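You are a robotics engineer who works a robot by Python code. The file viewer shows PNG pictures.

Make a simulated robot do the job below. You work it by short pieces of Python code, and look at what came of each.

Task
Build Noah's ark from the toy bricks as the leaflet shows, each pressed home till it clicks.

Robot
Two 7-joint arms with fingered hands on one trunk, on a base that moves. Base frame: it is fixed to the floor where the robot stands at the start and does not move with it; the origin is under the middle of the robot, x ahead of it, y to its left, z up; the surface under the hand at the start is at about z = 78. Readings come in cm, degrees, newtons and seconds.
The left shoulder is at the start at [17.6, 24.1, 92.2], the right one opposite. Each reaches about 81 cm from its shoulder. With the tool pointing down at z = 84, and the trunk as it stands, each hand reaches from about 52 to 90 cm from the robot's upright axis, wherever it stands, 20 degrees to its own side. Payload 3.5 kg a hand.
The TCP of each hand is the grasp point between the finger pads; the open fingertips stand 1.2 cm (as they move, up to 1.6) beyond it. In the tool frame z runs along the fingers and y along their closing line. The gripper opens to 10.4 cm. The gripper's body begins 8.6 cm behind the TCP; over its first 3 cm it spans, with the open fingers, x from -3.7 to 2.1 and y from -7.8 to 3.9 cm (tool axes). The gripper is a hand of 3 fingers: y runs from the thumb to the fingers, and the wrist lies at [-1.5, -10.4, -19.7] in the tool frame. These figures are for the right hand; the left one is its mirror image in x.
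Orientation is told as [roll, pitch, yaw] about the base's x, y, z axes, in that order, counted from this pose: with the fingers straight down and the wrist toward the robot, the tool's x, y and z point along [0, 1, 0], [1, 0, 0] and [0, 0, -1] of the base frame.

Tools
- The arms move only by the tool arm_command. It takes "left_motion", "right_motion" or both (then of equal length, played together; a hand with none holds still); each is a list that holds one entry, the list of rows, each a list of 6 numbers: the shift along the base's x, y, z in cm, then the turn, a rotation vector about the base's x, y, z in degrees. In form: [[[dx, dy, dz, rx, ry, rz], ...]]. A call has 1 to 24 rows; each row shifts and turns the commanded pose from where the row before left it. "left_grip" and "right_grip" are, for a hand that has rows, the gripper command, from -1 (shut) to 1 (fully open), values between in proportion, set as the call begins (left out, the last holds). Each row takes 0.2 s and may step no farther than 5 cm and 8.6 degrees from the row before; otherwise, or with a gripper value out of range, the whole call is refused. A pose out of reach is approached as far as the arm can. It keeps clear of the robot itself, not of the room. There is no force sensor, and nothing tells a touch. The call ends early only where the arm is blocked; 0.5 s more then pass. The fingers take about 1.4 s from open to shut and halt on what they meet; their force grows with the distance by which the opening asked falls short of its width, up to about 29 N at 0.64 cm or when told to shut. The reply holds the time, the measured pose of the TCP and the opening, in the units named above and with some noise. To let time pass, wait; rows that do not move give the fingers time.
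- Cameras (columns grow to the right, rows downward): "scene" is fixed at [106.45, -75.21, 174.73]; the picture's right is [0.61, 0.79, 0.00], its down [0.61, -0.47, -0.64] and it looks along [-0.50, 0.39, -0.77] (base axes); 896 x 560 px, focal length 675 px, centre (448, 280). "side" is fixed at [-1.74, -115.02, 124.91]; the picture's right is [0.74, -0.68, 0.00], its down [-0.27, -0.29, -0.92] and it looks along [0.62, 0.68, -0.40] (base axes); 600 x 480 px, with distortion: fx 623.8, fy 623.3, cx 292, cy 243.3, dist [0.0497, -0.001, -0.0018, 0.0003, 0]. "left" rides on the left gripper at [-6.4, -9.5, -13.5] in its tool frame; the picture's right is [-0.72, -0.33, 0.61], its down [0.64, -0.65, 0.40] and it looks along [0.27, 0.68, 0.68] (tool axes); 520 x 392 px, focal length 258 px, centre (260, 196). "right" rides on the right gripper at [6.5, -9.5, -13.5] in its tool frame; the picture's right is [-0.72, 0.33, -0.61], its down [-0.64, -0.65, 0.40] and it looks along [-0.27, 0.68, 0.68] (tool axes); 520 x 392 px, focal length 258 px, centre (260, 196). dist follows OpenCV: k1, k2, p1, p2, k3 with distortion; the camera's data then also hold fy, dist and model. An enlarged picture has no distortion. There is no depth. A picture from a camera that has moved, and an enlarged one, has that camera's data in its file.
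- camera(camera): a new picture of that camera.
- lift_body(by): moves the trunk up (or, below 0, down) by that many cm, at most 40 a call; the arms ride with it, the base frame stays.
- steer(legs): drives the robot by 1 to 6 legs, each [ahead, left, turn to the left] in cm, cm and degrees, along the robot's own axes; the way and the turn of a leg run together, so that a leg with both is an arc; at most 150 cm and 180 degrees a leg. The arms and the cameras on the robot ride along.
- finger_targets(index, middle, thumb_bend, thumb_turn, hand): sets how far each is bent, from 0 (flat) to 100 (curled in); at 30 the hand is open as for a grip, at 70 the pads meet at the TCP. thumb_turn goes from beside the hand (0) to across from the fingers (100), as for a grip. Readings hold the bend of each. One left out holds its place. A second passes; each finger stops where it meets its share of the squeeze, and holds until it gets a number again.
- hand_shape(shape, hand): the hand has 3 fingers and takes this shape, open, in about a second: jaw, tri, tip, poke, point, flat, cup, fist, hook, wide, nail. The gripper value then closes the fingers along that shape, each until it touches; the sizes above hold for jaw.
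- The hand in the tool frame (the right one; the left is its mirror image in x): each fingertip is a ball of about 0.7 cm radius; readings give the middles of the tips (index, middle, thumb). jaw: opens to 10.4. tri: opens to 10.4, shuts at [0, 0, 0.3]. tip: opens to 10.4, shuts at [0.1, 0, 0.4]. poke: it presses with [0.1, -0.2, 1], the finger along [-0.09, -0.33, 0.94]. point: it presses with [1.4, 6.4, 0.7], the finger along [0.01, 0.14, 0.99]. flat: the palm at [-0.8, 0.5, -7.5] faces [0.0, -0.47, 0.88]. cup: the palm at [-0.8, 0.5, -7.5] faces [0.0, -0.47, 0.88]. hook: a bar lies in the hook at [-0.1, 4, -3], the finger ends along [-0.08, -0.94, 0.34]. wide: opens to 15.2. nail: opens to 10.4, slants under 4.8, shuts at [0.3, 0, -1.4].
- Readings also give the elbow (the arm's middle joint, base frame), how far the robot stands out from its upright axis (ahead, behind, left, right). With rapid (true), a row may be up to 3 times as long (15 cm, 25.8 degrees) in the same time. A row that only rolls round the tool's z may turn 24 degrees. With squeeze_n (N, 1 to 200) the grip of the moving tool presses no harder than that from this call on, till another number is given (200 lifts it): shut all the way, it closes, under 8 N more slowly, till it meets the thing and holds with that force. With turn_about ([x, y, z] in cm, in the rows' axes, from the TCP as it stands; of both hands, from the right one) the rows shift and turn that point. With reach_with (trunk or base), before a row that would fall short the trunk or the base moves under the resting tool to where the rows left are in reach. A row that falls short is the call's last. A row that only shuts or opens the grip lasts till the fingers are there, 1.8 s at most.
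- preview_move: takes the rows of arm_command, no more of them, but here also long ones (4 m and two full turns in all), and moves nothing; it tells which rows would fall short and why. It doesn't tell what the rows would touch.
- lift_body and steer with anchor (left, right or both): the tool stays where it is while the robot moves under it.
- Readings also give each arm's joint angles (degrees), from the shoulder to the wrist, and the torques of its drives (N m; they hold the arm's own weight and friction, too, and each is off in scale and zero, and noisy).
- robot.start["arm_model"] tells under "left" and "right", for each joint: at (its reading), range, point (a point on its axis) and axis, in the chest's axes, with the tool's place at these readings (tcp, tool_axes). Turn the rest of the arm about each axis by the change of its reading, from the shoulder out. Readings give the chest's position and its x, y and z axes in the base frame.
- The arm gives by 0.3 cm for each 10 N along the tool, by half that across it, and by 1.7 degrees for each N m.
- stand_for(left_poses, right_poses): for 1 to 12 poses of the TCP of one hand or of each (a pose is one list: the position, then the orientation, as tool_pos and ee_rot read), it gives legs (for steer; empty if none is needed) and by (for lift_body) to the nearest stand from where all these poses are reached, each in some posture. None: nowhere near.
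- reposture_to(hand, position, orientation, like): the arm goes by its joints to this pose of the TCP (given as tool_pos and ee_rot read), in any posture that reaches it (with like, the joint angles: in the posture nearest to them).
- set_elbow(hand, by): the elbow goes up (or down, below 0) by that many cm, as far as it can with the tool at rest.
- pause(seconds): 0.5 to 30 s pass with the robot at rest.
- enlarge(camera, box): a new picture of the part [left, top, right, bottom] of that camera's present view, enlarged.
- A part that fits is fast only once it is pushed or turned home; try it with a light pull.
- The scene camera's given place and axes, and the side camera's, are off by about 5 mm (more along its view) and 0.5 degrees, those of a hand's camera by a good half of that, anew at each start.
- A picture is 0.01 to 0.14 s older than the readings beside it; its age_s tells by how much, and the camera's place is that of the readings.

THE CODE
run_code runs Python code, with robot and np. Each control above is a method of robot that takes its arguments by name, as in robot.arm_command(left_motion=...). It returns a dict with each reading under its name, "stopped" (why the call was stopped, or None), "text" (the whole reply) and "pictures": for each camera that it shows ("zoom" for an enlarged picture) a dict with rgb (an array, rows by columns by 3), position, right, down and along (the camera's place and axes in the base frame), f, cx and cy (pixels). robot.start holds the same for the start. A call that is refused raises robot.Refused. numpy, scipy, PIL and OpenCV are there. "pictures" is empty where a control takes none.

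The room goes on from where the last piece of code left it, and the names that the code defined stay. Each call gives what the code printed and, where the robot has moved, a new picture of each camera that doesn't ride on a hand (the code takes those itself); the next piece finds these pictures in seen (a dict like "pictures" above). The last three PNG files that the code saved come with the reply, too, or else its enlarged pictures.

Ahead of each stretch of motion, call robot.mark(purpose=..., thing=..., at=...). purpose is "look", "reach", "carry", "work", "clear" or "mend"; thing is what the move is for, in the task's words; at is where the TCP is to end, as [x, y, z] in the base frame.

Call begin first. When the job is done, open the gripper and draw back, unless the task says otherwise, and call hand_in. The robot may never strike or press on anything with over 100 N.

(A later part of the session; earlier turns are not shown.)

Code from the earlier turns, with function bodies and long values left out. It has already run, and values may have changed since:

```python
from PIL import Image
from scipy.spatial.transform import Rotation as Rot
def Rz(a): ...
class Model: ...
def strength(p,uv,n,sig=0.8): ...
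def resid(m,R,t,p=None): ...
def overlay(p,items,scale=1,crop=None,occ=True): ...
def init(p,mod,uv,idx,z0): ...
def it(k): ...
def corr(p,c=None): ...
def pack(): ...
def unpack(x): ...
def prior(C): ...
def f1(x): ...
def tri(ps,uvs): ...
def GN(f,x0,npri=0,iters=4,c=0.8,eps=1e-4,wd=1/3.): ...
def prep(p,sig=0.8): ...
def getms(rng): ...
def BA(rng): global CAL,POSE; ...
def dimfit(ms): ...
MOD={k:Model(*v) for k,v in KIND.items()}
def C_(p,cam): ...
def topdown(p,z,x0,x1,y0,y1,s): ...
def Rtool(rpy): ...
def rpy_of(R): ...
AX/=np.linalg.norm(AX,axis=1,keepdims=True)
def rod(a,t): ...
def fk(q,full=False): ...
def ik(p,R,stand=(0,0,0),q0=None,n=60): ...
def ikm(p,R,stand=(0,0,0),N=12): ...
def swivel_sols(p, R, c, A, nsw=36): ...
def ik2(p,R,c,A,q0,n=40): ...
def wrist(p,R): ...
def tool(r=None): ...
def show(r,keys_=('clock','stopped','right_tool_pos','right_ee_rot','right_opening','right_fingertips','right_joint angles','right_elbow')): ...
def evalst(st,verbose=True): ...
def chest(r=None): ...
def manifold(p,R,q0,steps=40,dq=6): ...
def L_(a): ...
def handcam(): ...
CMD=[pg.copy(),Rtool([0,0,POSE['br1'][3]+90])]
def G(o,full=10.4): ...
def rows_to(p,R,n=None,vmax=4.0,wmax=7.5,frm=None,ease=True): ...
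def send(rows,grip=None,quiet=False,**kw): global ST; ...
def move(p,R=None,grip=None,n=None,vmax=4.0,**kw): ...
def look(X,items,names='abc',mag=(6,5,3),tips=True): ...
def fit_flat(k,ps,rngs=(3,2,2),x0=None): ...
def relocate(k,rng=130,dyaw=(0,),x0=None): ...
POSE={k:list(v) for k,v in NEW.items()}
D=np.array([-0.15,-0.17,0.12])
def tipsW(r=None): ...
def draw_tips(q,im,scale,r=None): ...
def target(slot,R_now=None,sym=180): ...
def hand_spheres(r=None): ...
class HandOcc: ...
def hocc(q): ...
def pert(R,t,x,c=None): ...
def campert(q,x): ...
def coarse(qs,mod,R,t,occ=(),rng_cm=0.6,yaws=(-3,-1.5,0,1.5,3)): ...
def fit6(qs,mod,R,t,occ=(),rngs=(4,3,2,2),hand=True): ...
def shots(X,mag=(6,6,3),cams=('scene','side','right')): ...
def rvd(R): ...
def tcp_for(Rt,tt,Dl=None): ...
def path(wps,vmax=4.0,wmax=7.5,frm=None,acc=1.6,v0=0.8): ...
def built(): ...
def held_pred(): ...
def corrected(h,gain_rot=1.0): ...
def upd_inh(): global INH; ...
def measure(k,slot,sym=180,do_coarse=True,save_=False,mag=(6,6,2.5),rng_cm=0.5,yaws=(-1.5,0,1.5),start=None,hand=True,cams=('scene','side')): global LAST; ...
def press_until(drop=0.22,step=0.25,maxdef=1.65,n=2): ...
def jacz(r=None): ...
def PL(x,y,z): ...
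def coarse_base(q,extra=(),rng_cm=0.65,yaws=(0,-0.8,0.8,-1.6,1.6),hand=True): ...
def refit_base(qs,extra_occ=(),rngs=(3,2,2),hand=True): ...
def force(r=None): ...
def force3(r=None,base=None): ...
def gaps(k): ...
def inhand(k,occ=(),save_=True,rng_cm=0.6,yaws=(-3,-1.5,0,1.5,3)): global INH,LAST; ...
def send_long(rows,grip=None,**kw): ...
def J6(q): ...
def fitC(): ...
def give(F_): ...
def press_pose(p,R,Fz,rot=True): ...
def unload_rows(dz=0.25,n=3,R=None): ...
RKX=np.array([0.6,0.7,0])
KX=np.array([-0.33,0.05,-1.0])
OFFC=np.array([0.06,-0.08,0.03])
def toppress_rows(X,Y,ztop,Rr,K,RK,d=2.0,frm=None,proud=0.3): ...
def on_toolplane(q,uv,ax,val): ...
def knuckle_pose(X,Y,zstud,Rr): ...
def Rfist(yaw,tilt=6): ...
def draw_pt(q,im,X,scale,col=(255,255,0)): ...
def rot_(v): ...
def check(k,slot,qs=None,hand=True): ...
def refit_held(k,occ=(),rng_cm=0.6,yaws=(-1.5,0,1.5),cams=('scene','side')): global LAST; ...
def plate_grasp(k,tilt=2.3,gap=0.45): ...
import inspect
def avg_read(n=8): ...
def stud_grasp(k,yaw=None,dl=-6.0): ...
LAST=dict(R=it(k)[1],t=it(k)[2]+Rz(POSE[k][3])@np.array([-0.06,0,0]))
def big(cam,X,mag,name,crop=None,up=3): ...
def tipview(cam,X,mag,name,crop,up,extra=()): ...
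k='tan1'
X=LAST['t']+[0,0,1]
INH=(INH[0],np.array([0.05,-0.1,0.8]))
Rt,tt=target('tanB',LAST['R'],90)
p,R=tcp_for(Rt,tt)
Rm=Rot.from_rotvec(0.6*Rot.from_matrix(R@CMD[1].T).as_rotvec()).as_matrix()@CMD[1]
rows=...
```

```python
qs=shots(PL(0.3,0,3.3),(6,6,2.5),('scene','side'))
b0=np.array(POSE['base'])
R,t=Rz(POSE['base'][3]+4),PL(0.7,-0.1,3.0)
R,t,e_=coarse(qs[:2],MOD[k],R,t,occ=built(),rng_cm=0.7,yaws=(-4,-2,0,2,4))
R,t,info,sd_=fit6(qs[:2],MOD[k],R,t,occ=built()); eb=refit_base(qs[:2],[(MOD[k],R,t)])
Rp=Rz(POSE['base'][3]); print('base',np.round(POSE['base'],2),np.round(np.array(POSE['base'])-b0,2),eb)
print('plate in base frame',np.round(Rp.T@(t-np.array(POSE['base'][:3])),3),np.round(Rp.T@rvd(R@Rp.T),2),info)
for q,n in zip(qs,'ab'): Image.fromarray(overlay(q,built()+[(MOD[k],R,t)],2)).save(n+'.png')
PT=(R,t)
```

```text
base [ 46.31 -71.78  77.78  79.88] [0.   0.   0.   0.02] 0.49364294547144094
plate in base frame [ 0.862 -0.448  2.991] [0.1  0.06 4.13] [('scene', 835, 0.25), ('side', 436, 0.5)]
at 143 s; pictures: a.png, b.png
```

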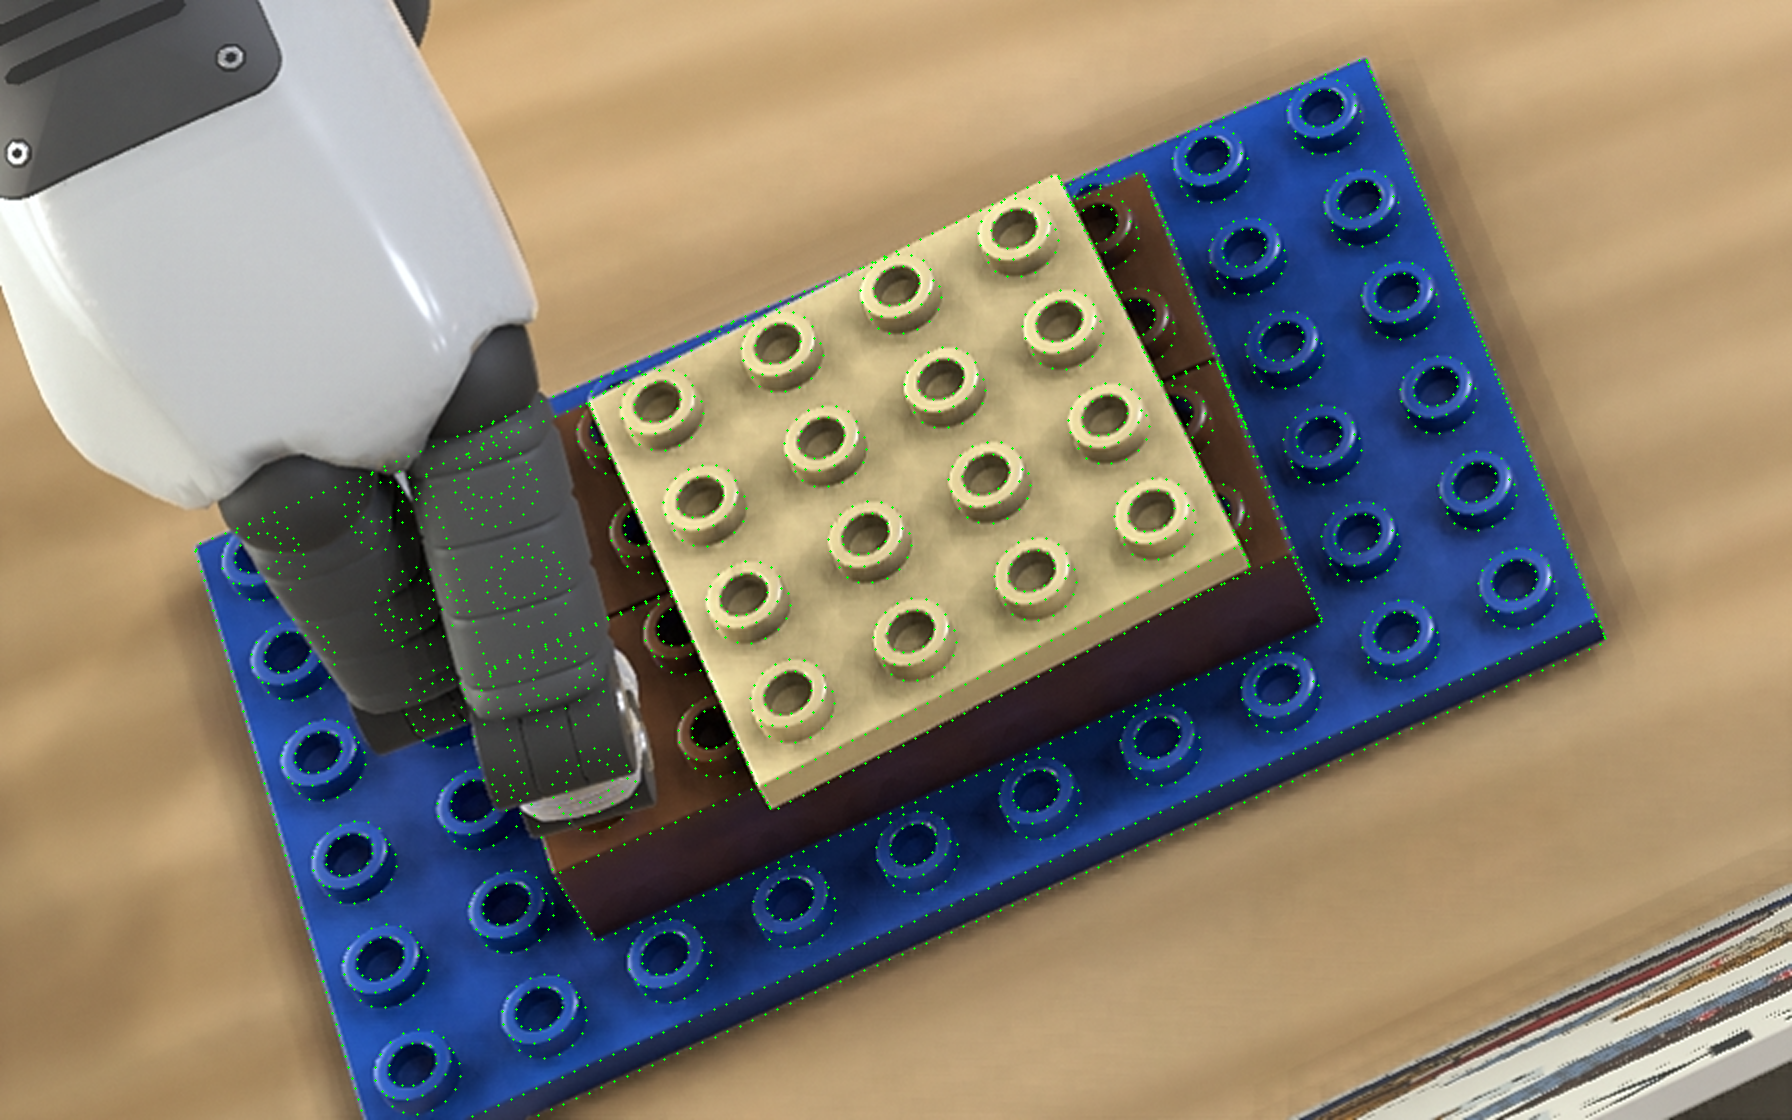

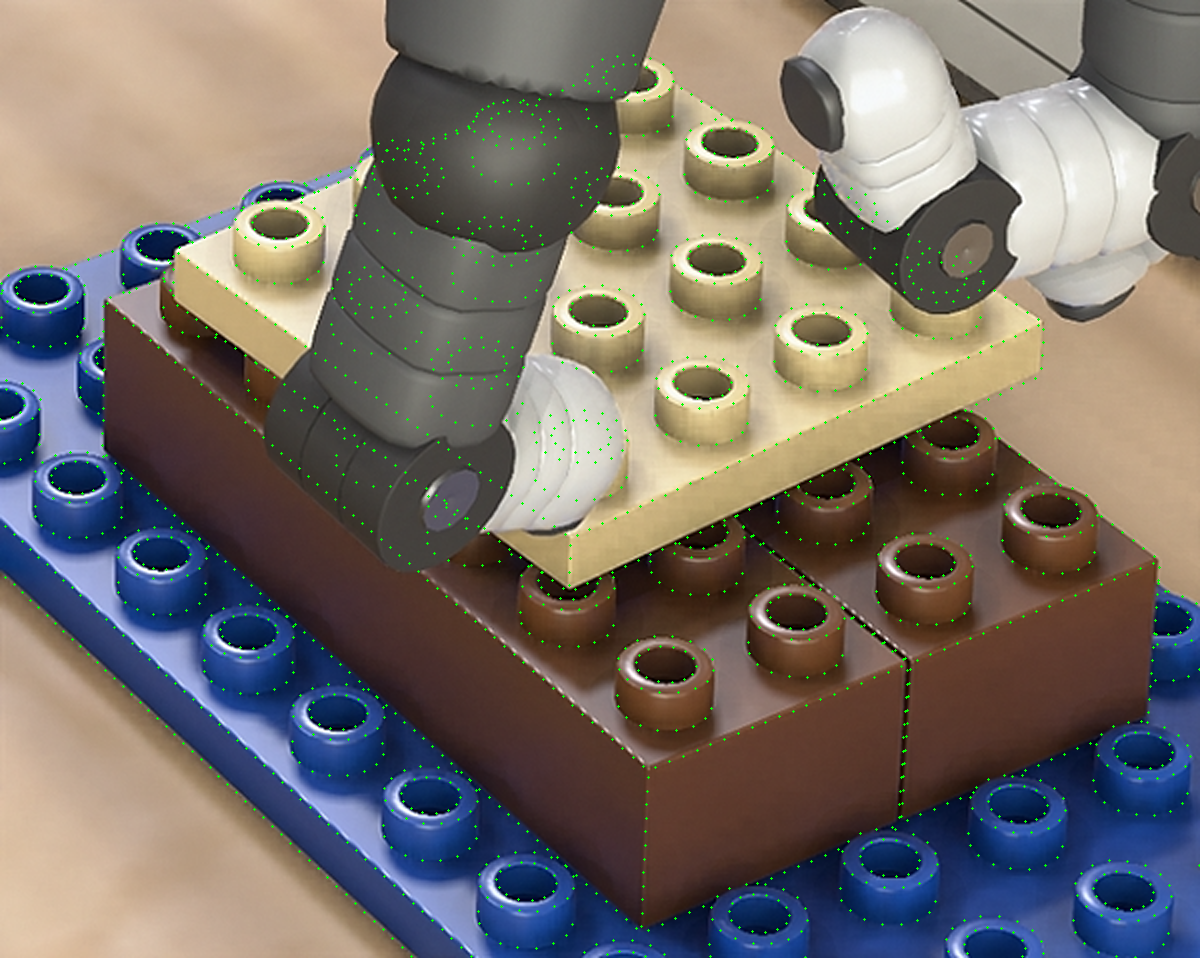

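```python
yaw=POSE['base'][3]-90+4.1
Rg=Rtool([0,-0.6,yaw]); pg=PL(0.95,-0.25,3.28+0.38)+D
robot.mark(purpose='mend',thing='tan 4x4 plate',at=L_(pg))
rows=path([(CMD[0]+[0,0.4,1.0],CMD[1]),(pg-OFFC+[0,0,2.7],Rg)],vmax=2.0,wmax=4,acc=0.7,v0=0.6)
send(rows,G(8.0),squeeze_n=15)
ST=robot.hand_shape(shape='jaw',hand='right'); show(ST)
send(rows_to(pg-OFFC,Rg,n=5),G(8.4))
POSE[k]=np.r_[PT[1],POSE['base'][3]+4.1-90]; gaps(k)
X=PT[1]+[0,0,0.5]
tipview('side',X,5,'a',None,2); tipview('scene',X,6,'b',(300,220),2)
```

```text
clock=143.9 stopped=None tool_pos=[46.48, -71.1, 84.1] ee_rot=[-0.1, -0.4, -5.9] opening=7.94 fingertips=[[0.01, 4.76, 0.38], [-0.93, -0.42, -4.67], [0.01, -4.78, 0.34]] joint angles=[-30.5, 63.1, 49.3, 62.9, 95.8, -58.6, -48.0] elbow=[18.2, -49.86, 106.69]
  meas-cmd [-0.04 -0.12 -0.13] [-0.08  0.21  0.12]
clock=144.8 stopped=None tool_pos=[46.46, -71.11, 84.09] ee_rot=[0.0, -0.6, -5.8] opening=10.26 fingertips=[[0.59, 5.9, 0.33], [-1.11, 5.51, 0.41], [-0.04, -5.92, 0.21]] joint angles=[-30.4, 63.1, 49.3, 62.7, 95.9, -58.7, -48.2] elbow=[18.52, -49.96, 106.48]
clock=146.2 stopped=None tool_pos=[46.64, -71.0, 81.46] ee_rot=[0.0, -0.6, -5.8] opening=8.5 fingertips=[[0.57, 4.78, 0.42], [-1.14, 4.92, 0.39], [0.02, -4.91, 0.23]] joint angles=[-25.7, 62.2, 43.4, 59.3, 96.6, -56.4, -51.5] elbow=[19.07, -49.95, 105.59]
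  meas-cmd [ 0.12 -0.02 -0.07] [0.   0.   0.22]
tips in brick frame [[4.65, 0.76, 0.2], [4.79, -0.95, 0.23], [-5.04, 0.17, 0.29]]
at 146 s; pictures: scene, side, a.png, b.png
```

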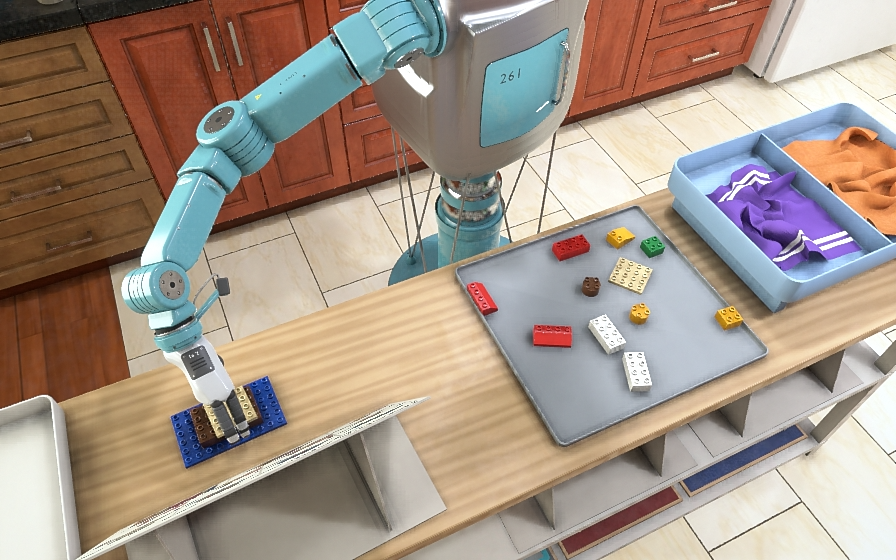

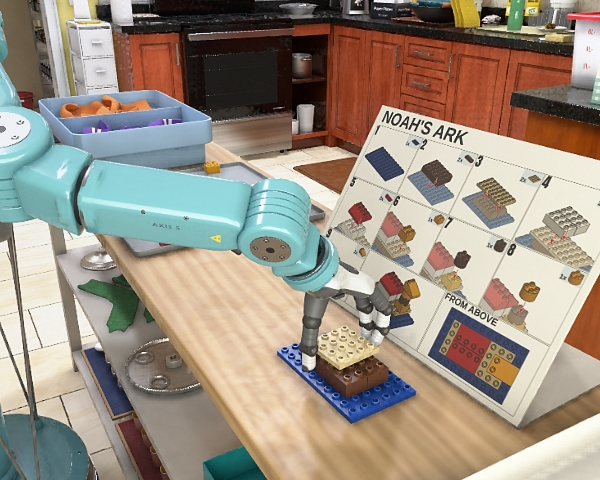

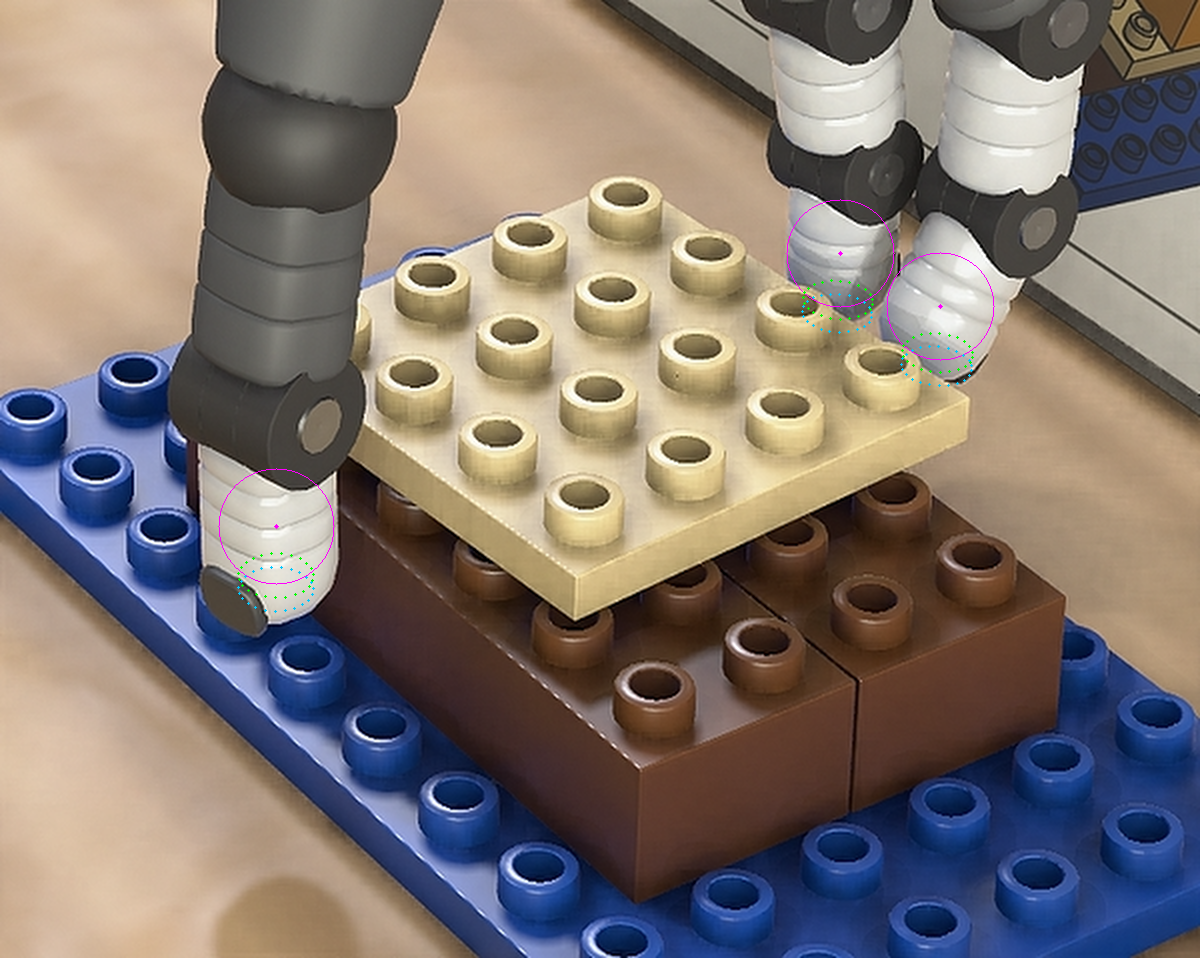

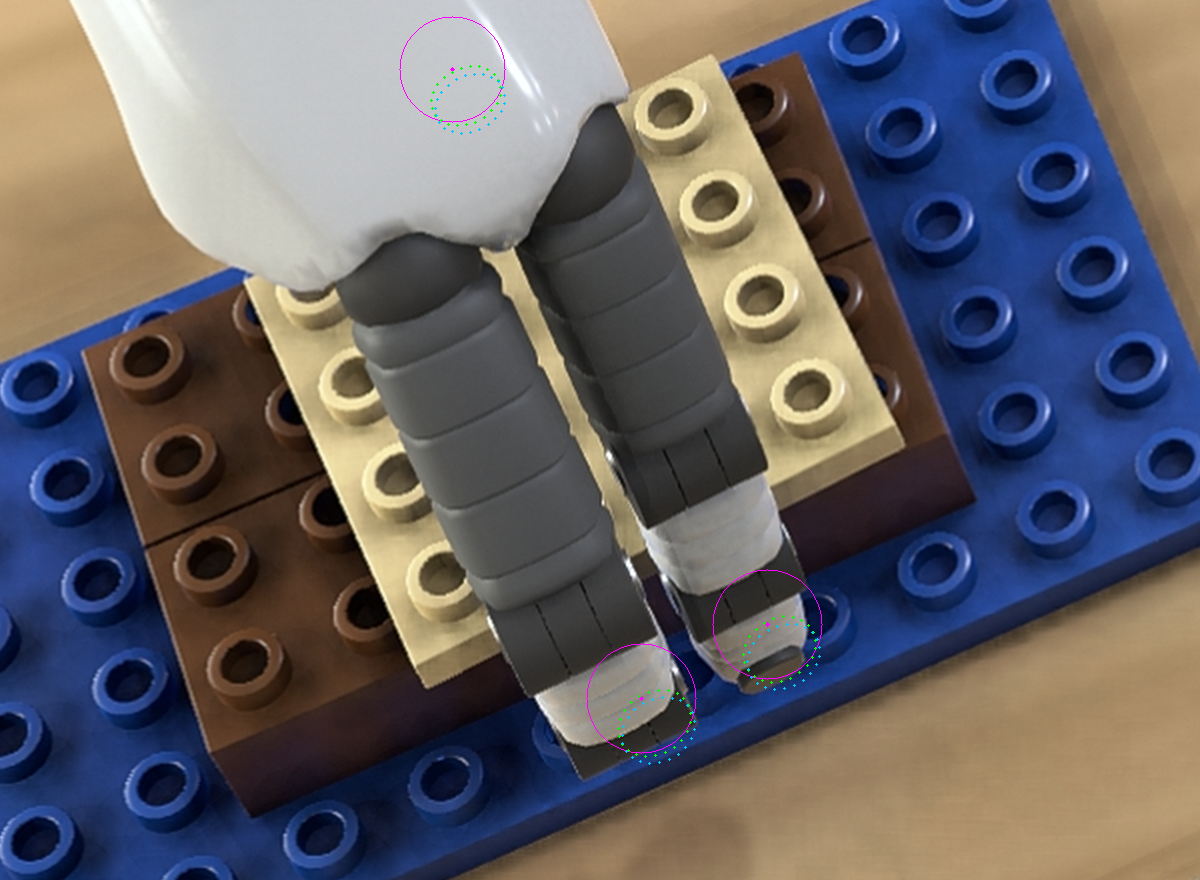

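```python
send([[-0.12,0.05,0.22,0,0,0]],quiet=True)
send([[0]*6],-1,squeeze_n=12); gaps(k)
POSE[k]=np.r_[PT[1],POSE['base'][3]+4.1]
inhand(k,occ=built(),rng_cm=0.7,yaws=(-2,0,2))
Rp=Rz(POSE['base'][3]); print(np.round(Rp.T@(LAST['t']-np.array(POSE['base'][:3])),3))
tipview('side',LAST['t']+[0,0,0.5],5,'c',None,2)
```

```text
clock=148.7 stopped=None tool_pos=[46.46, -71.27, 81.74] ee_rot=[0.0, -0.6, -5.8] opening=5.92 fingertips=[[0.68, 3.61, 0.44], [-1.08, 3.45, 0.41], [-0.04, -3.9, 0.36]] joint angles=[-26.3, 62.2, 44.1, 59.7, 96.5, -56.7, -51.2] elbow=[19.01, -49.1, 105.52]
  meas-cmd [ 0.06 -0.34 -0.01] [0.   0.   0.22]
tips in brick frame [[3.33, 0.58, 0.45], [3.17, -1.18, 0.48], [-4.18, -0.17, 0.45]]
moved by [-0.52  0.19  0.  ] [ 0.11 -0.02 -3.28] [('scene', 313, 0.25), ('side', 628, 0.49)] [0.01 0.01 0.01 0.13 0.14 0.1 ]
in hand [ 0.25 -0.26  0.85]
[0.961 0.102 2.992]
at 149 s; pictures: scene, side, a.png, b.png, c.png
```

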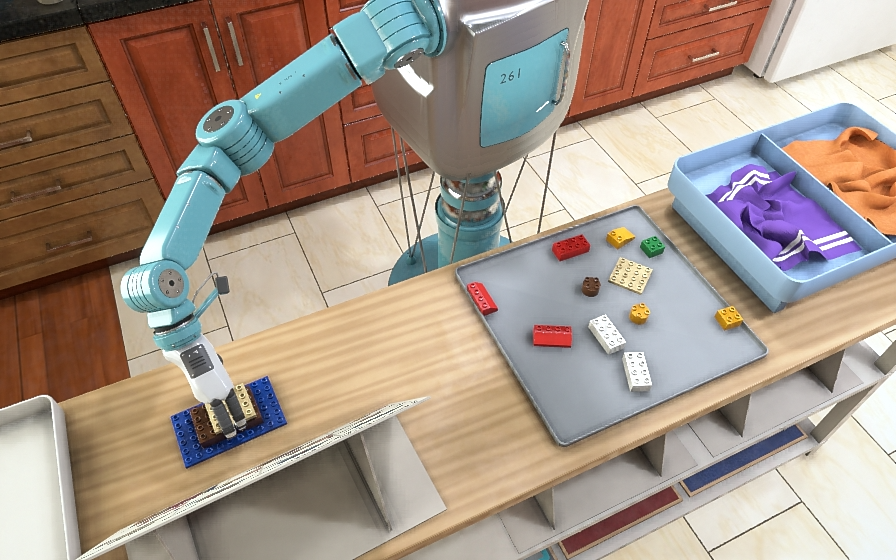

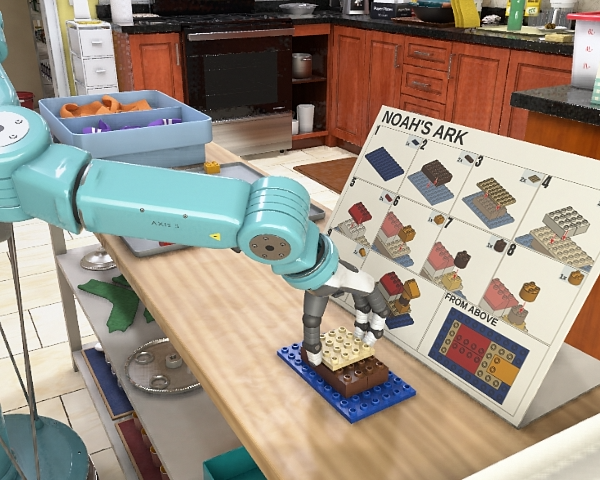

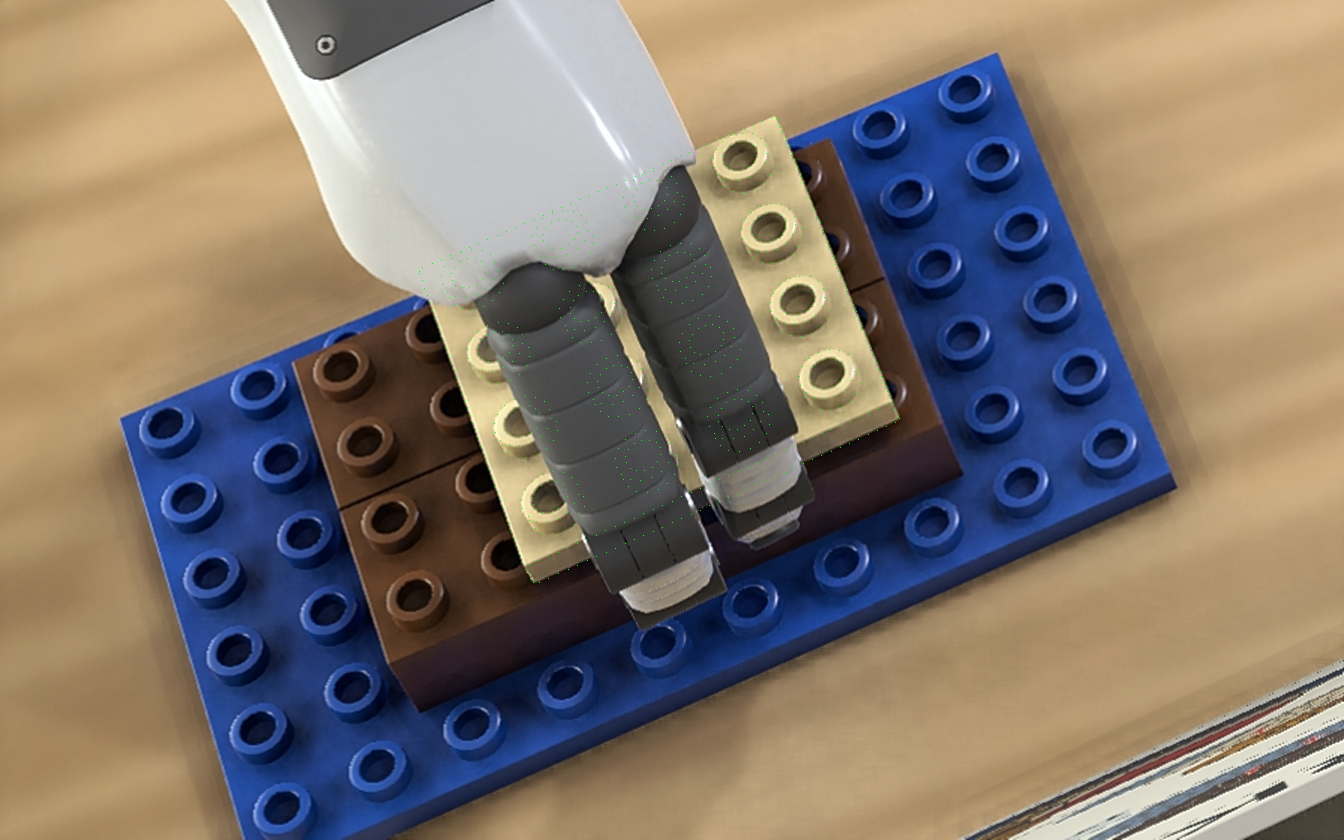

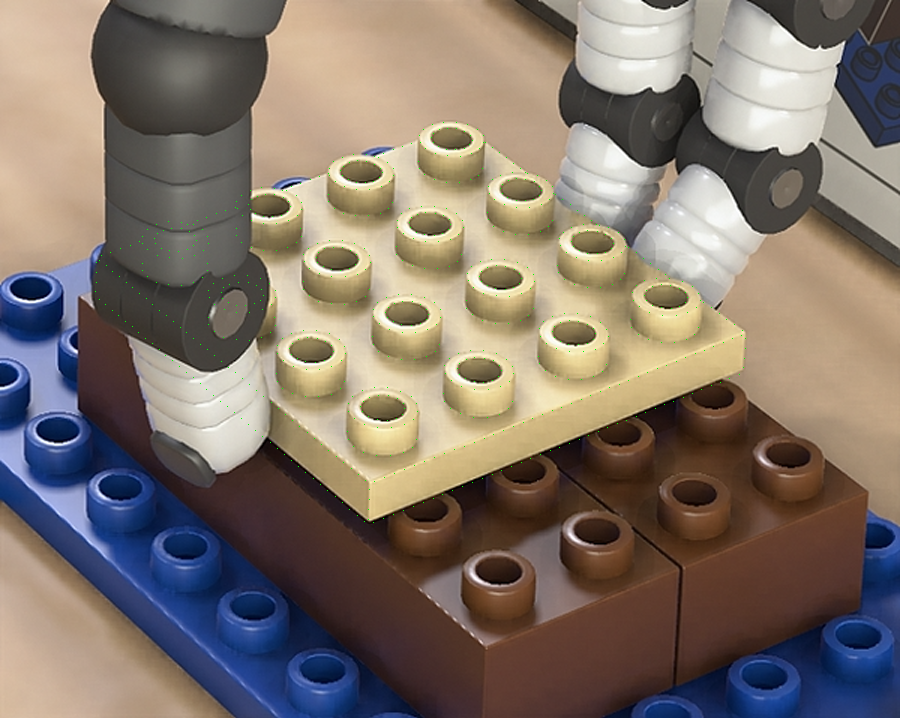

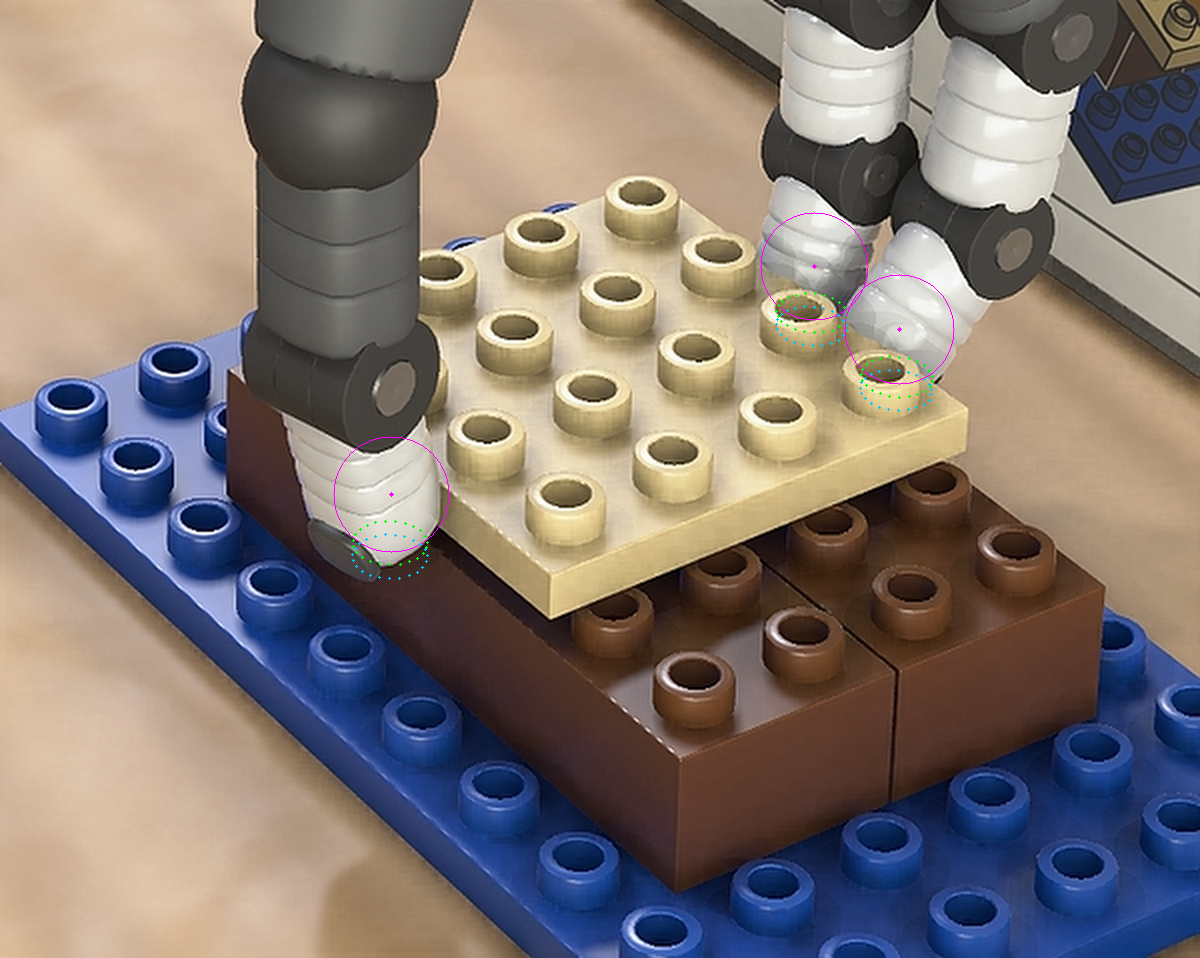

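```python
LAST['Rt'],LAST['tt']=target('tanB',LAST['R'],90)
p,R=corrected(0.75)
robot.mark(purpose='carry',thing='tan 4x4 plate',at=L_(p-[0,0,0.4]))
rows=path([(CMD[0]+[0,0,0.8],CMD[1]),(p+[0,0,0.35],R),(p,R)],vmax=1.5,wmax=3,acc=0.5,v0=0.35); print(len(rows))
send(rows)
measure(k,'tanB',90,save_=True,rng_cm=0.4);
```

```text
7
clock=150.4 stopped=None tool_pos=[45.87, -75.26, 82.1] ee_rot=[0.1, -0.6, -6.8] opening=5.85 fingertips=[[0.62, 3.56, 0.37], [-1.13, 3.49, 0.31], [-0.04, -3.9, 0.36]] joint angles=[-9.6, 68.1, 33.0, 38.4, 100.7, -61.2, -63.8] elbow=[23.69, -50.76, 106.84]
  meas-cmd [ 0.1  -0.21  0.03] [ 0.21 -0.03  0.04]
base moved [-0.   -0.    0.   -0.01] 0.5 | held-seat [0.029 0.058 0.715] turn [-0.35 -1.01 -0.28] [('scene', 296, 0.25), ('side', 651, 0.53)] sd [0.14 0.13 0.09]
at 150 s; pictures: scene, side, a.png, b.png
```

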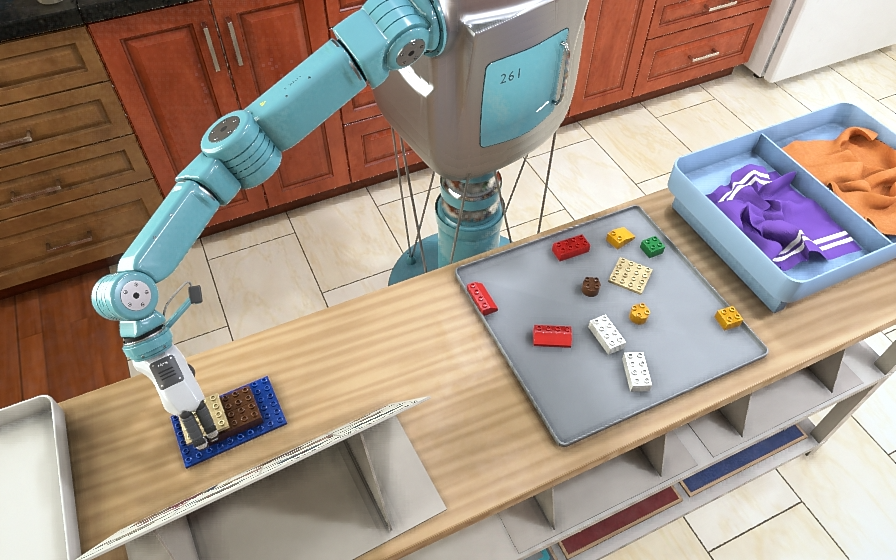

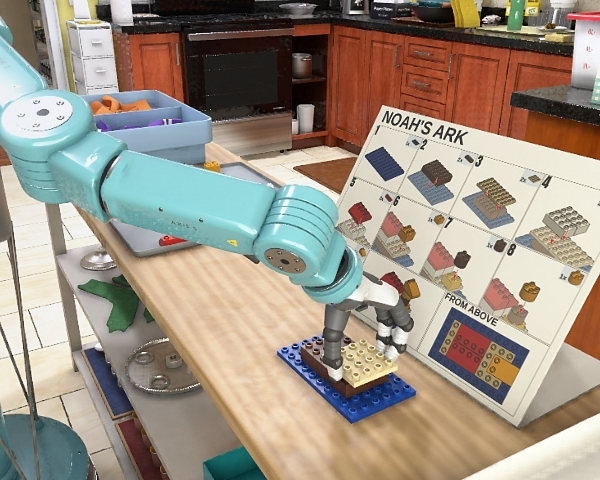

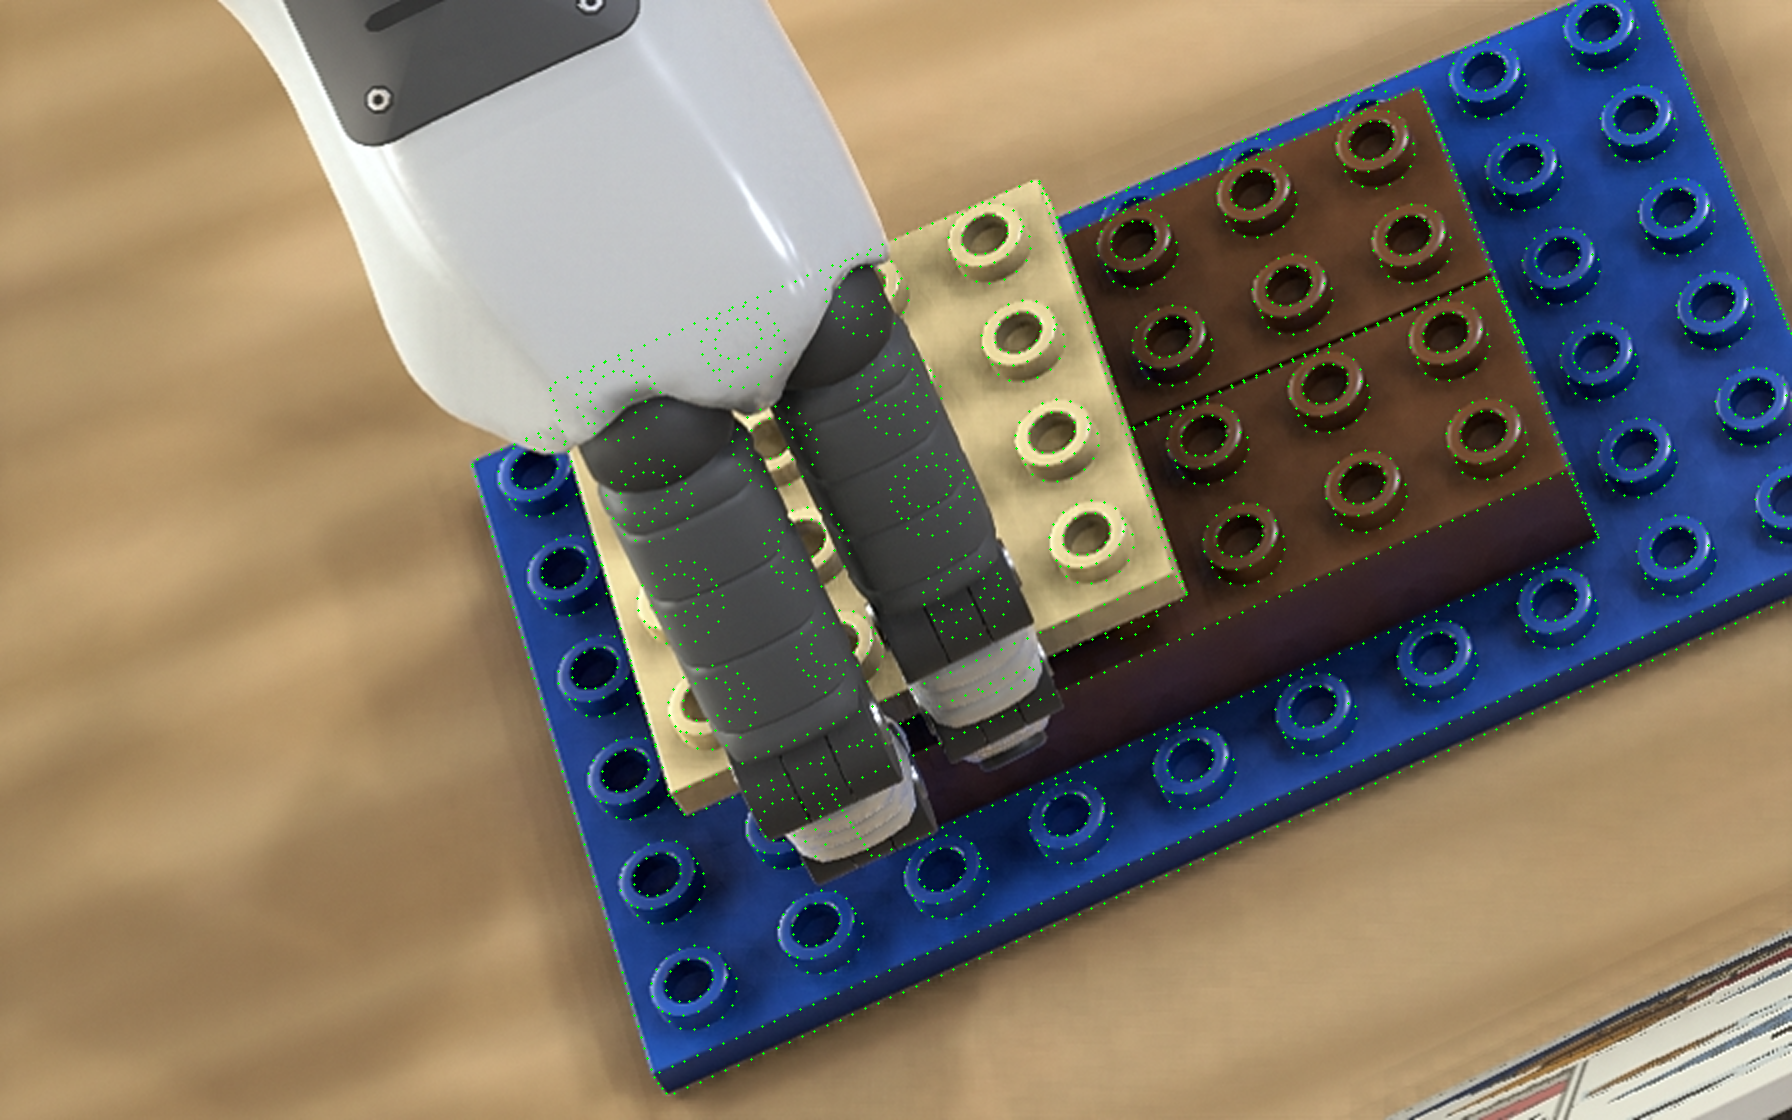

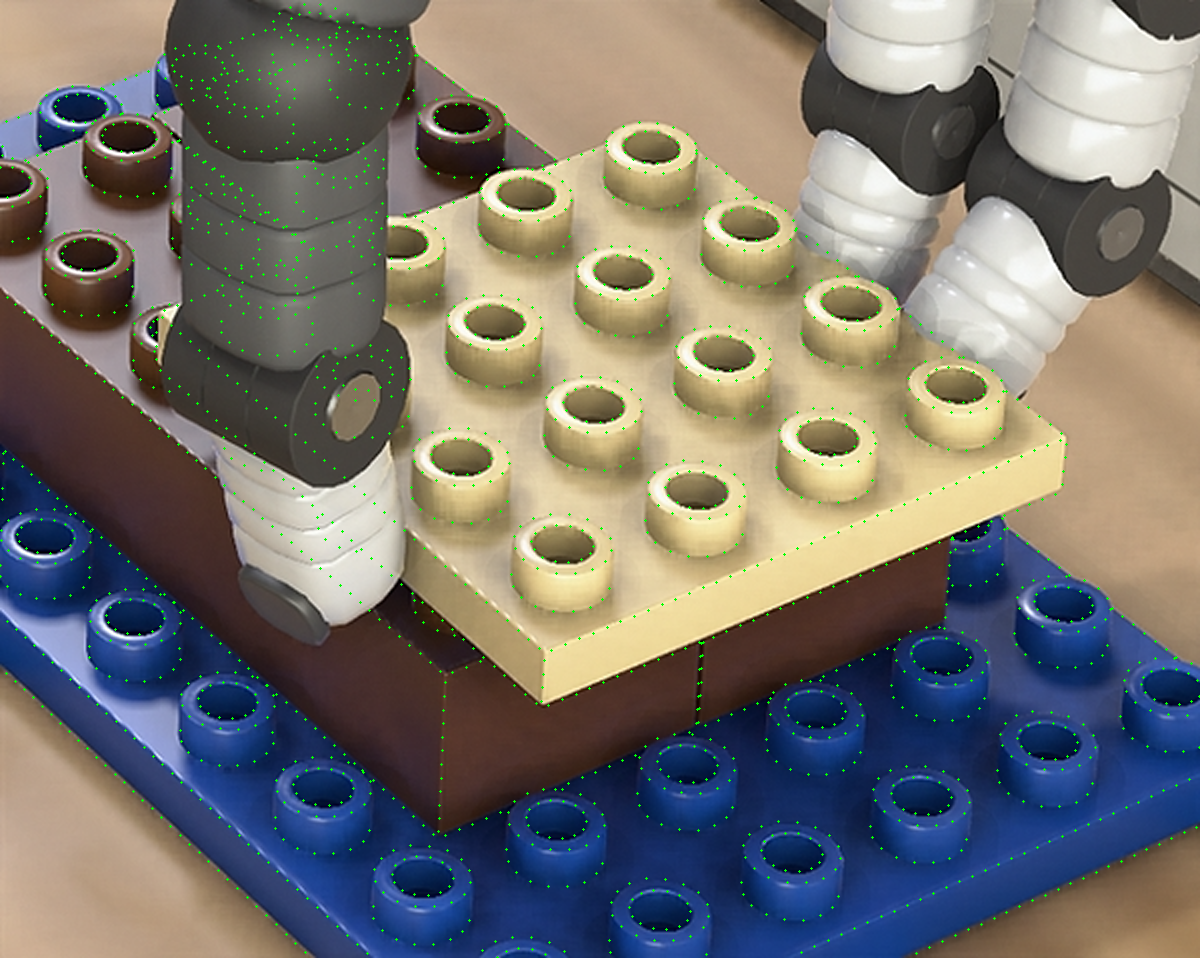

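```python
t0=np.array(ST['right_joint torques'])
p,R=corrected(0.35)
KXv=np.array([-0.33,0.05,-1]); print(KX,RKX)
r1=rows_to(p+[0,0,0.12],R,n=1); r2=rows_to(p+0.35*KXv,R,n=2,frm=(p+[0,0,0.12],R))
robot.mark(purpose='work',thing='tan 4x4 plate',at=L_(p))
send(r1+r2); print(force3())
measure(k,'tanB',90,save_=False,rng_cm=0.3);
```

```text
[-0.33  0.05 -1.  ] [0.6 0.7 0. ]
clock=151.3 stopped=None tool_pos=[45.81, -75.09, 81.53] ee_rot=[-1.3, -0.4, -6.3] opening=5.8 fingertips=[[0.62, 3.56, 0.37], [-1.25, 3.35, 0.43], [-0.04, -3.9, 0.36]] joint angles=[-10.7, 67.4, 33.3, 40.1, 99.9, -59.7, -63.6] elbow=[23.2, -50.38, 106.3]
  meas-cmd [ 0.1  -0.04  0.18] [-0.23 -0.19  0.25]
Traceback (most recent call last):
  File "code104", line 6, in <module>
    send(r1+r2); print(force3())
                       ~~~~~~^^
  File "code44", line 3, in force3
    r=r or ST; J=jacz(r); d=np.array(r['right_joint torques'])-(t0 if base is None else base)
                 ~~~~^^^
  File "code38", line 3, in jacz
    r=r or ST; q=np.array(r['right_joint angles']); c,A=chest(r); pp,Rt,ax,pt=fk(q,True)
                                                                              ~~^^^^^^^^
  File "code15", line 12, in fk
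    ax.append(R@AX[i]); pt.append(R@PT[i]+t)
                                    ~~^^^
IndexError: tuple index out of range
at 151 s; pictures: scene, side
```

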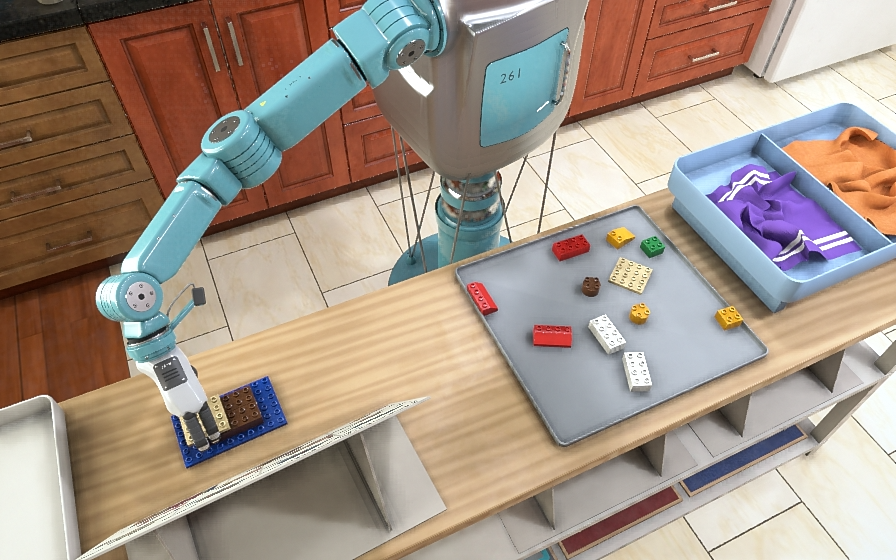

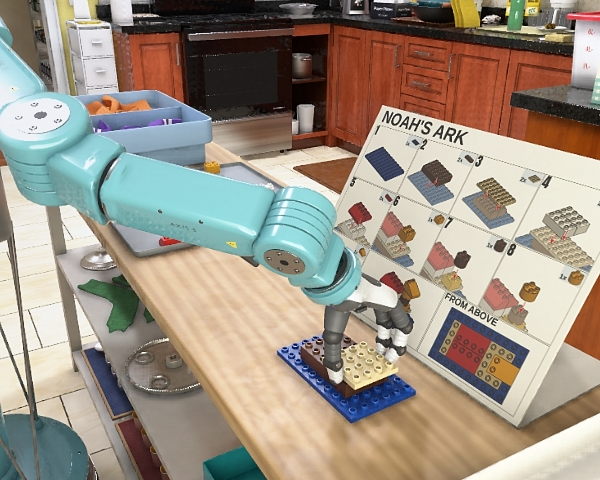

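```python
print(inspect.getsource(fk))
am=robot.start['arm_model']['right']; print(type(am), am.keys() if isinstance(am,dict) else len(am))
print(AX)
print({kk:(v if kk!='joints' else v[0]) for kk,v in am.items()} if isinstance(am,dict) else am[0])
measure(k,'tanB',90,save_=True,rng_cm=0.3);
```

```text
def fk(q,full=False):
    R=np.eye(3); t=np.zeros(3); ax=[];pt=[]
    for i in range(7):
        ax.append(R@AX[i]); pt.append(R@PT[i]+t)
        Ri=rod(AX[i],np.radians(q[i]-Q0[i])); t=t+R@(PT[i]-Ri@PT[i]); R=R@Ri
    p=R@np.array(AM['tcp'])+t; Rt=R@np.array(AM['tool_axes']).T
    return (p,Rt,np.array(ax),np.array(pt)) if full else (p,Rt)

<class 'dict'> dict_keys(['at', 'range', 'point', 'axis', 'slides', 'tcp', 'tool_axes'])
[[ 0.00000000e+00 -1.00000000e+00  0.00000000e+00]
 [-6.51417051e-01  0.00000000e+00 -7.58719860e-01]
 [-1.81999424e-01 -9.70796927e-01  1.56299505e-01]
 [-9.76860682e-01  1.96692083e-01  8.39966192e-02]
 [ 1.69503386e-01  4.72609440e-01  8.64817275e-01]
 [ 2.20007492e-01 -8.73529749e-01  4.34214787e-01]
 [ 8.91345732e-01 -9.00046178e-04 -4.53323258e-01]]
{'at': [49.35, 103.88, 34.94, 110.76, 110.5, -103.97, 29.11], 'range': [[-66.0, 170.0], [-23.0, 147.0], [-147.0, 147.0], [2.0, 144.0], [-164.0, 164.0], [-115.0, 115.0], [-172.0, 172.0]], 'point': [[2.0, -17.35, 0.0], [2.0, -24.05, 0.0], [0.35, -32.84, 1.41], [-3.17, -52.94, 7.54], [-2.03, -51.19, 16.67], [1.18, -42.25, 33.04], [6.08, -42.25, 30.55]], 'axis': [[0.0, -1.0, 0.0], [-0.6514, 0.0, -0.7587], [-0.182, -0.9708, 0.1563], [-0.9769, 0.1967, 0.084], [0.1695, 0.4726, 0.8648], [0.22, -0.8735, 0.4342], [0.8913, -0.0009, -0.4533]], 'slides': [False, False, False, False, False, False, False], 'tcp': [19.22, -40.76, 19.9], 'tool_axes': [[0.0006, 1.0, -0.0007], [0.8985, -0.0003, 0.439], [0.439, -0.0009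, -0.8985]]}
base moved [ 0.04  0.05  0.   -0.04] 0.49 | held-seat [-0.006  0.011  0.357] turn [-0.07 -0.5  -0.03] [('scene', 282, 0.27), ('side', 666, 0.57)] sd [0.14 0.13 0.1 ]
at 151 s; pictures: a.png, b.png
```

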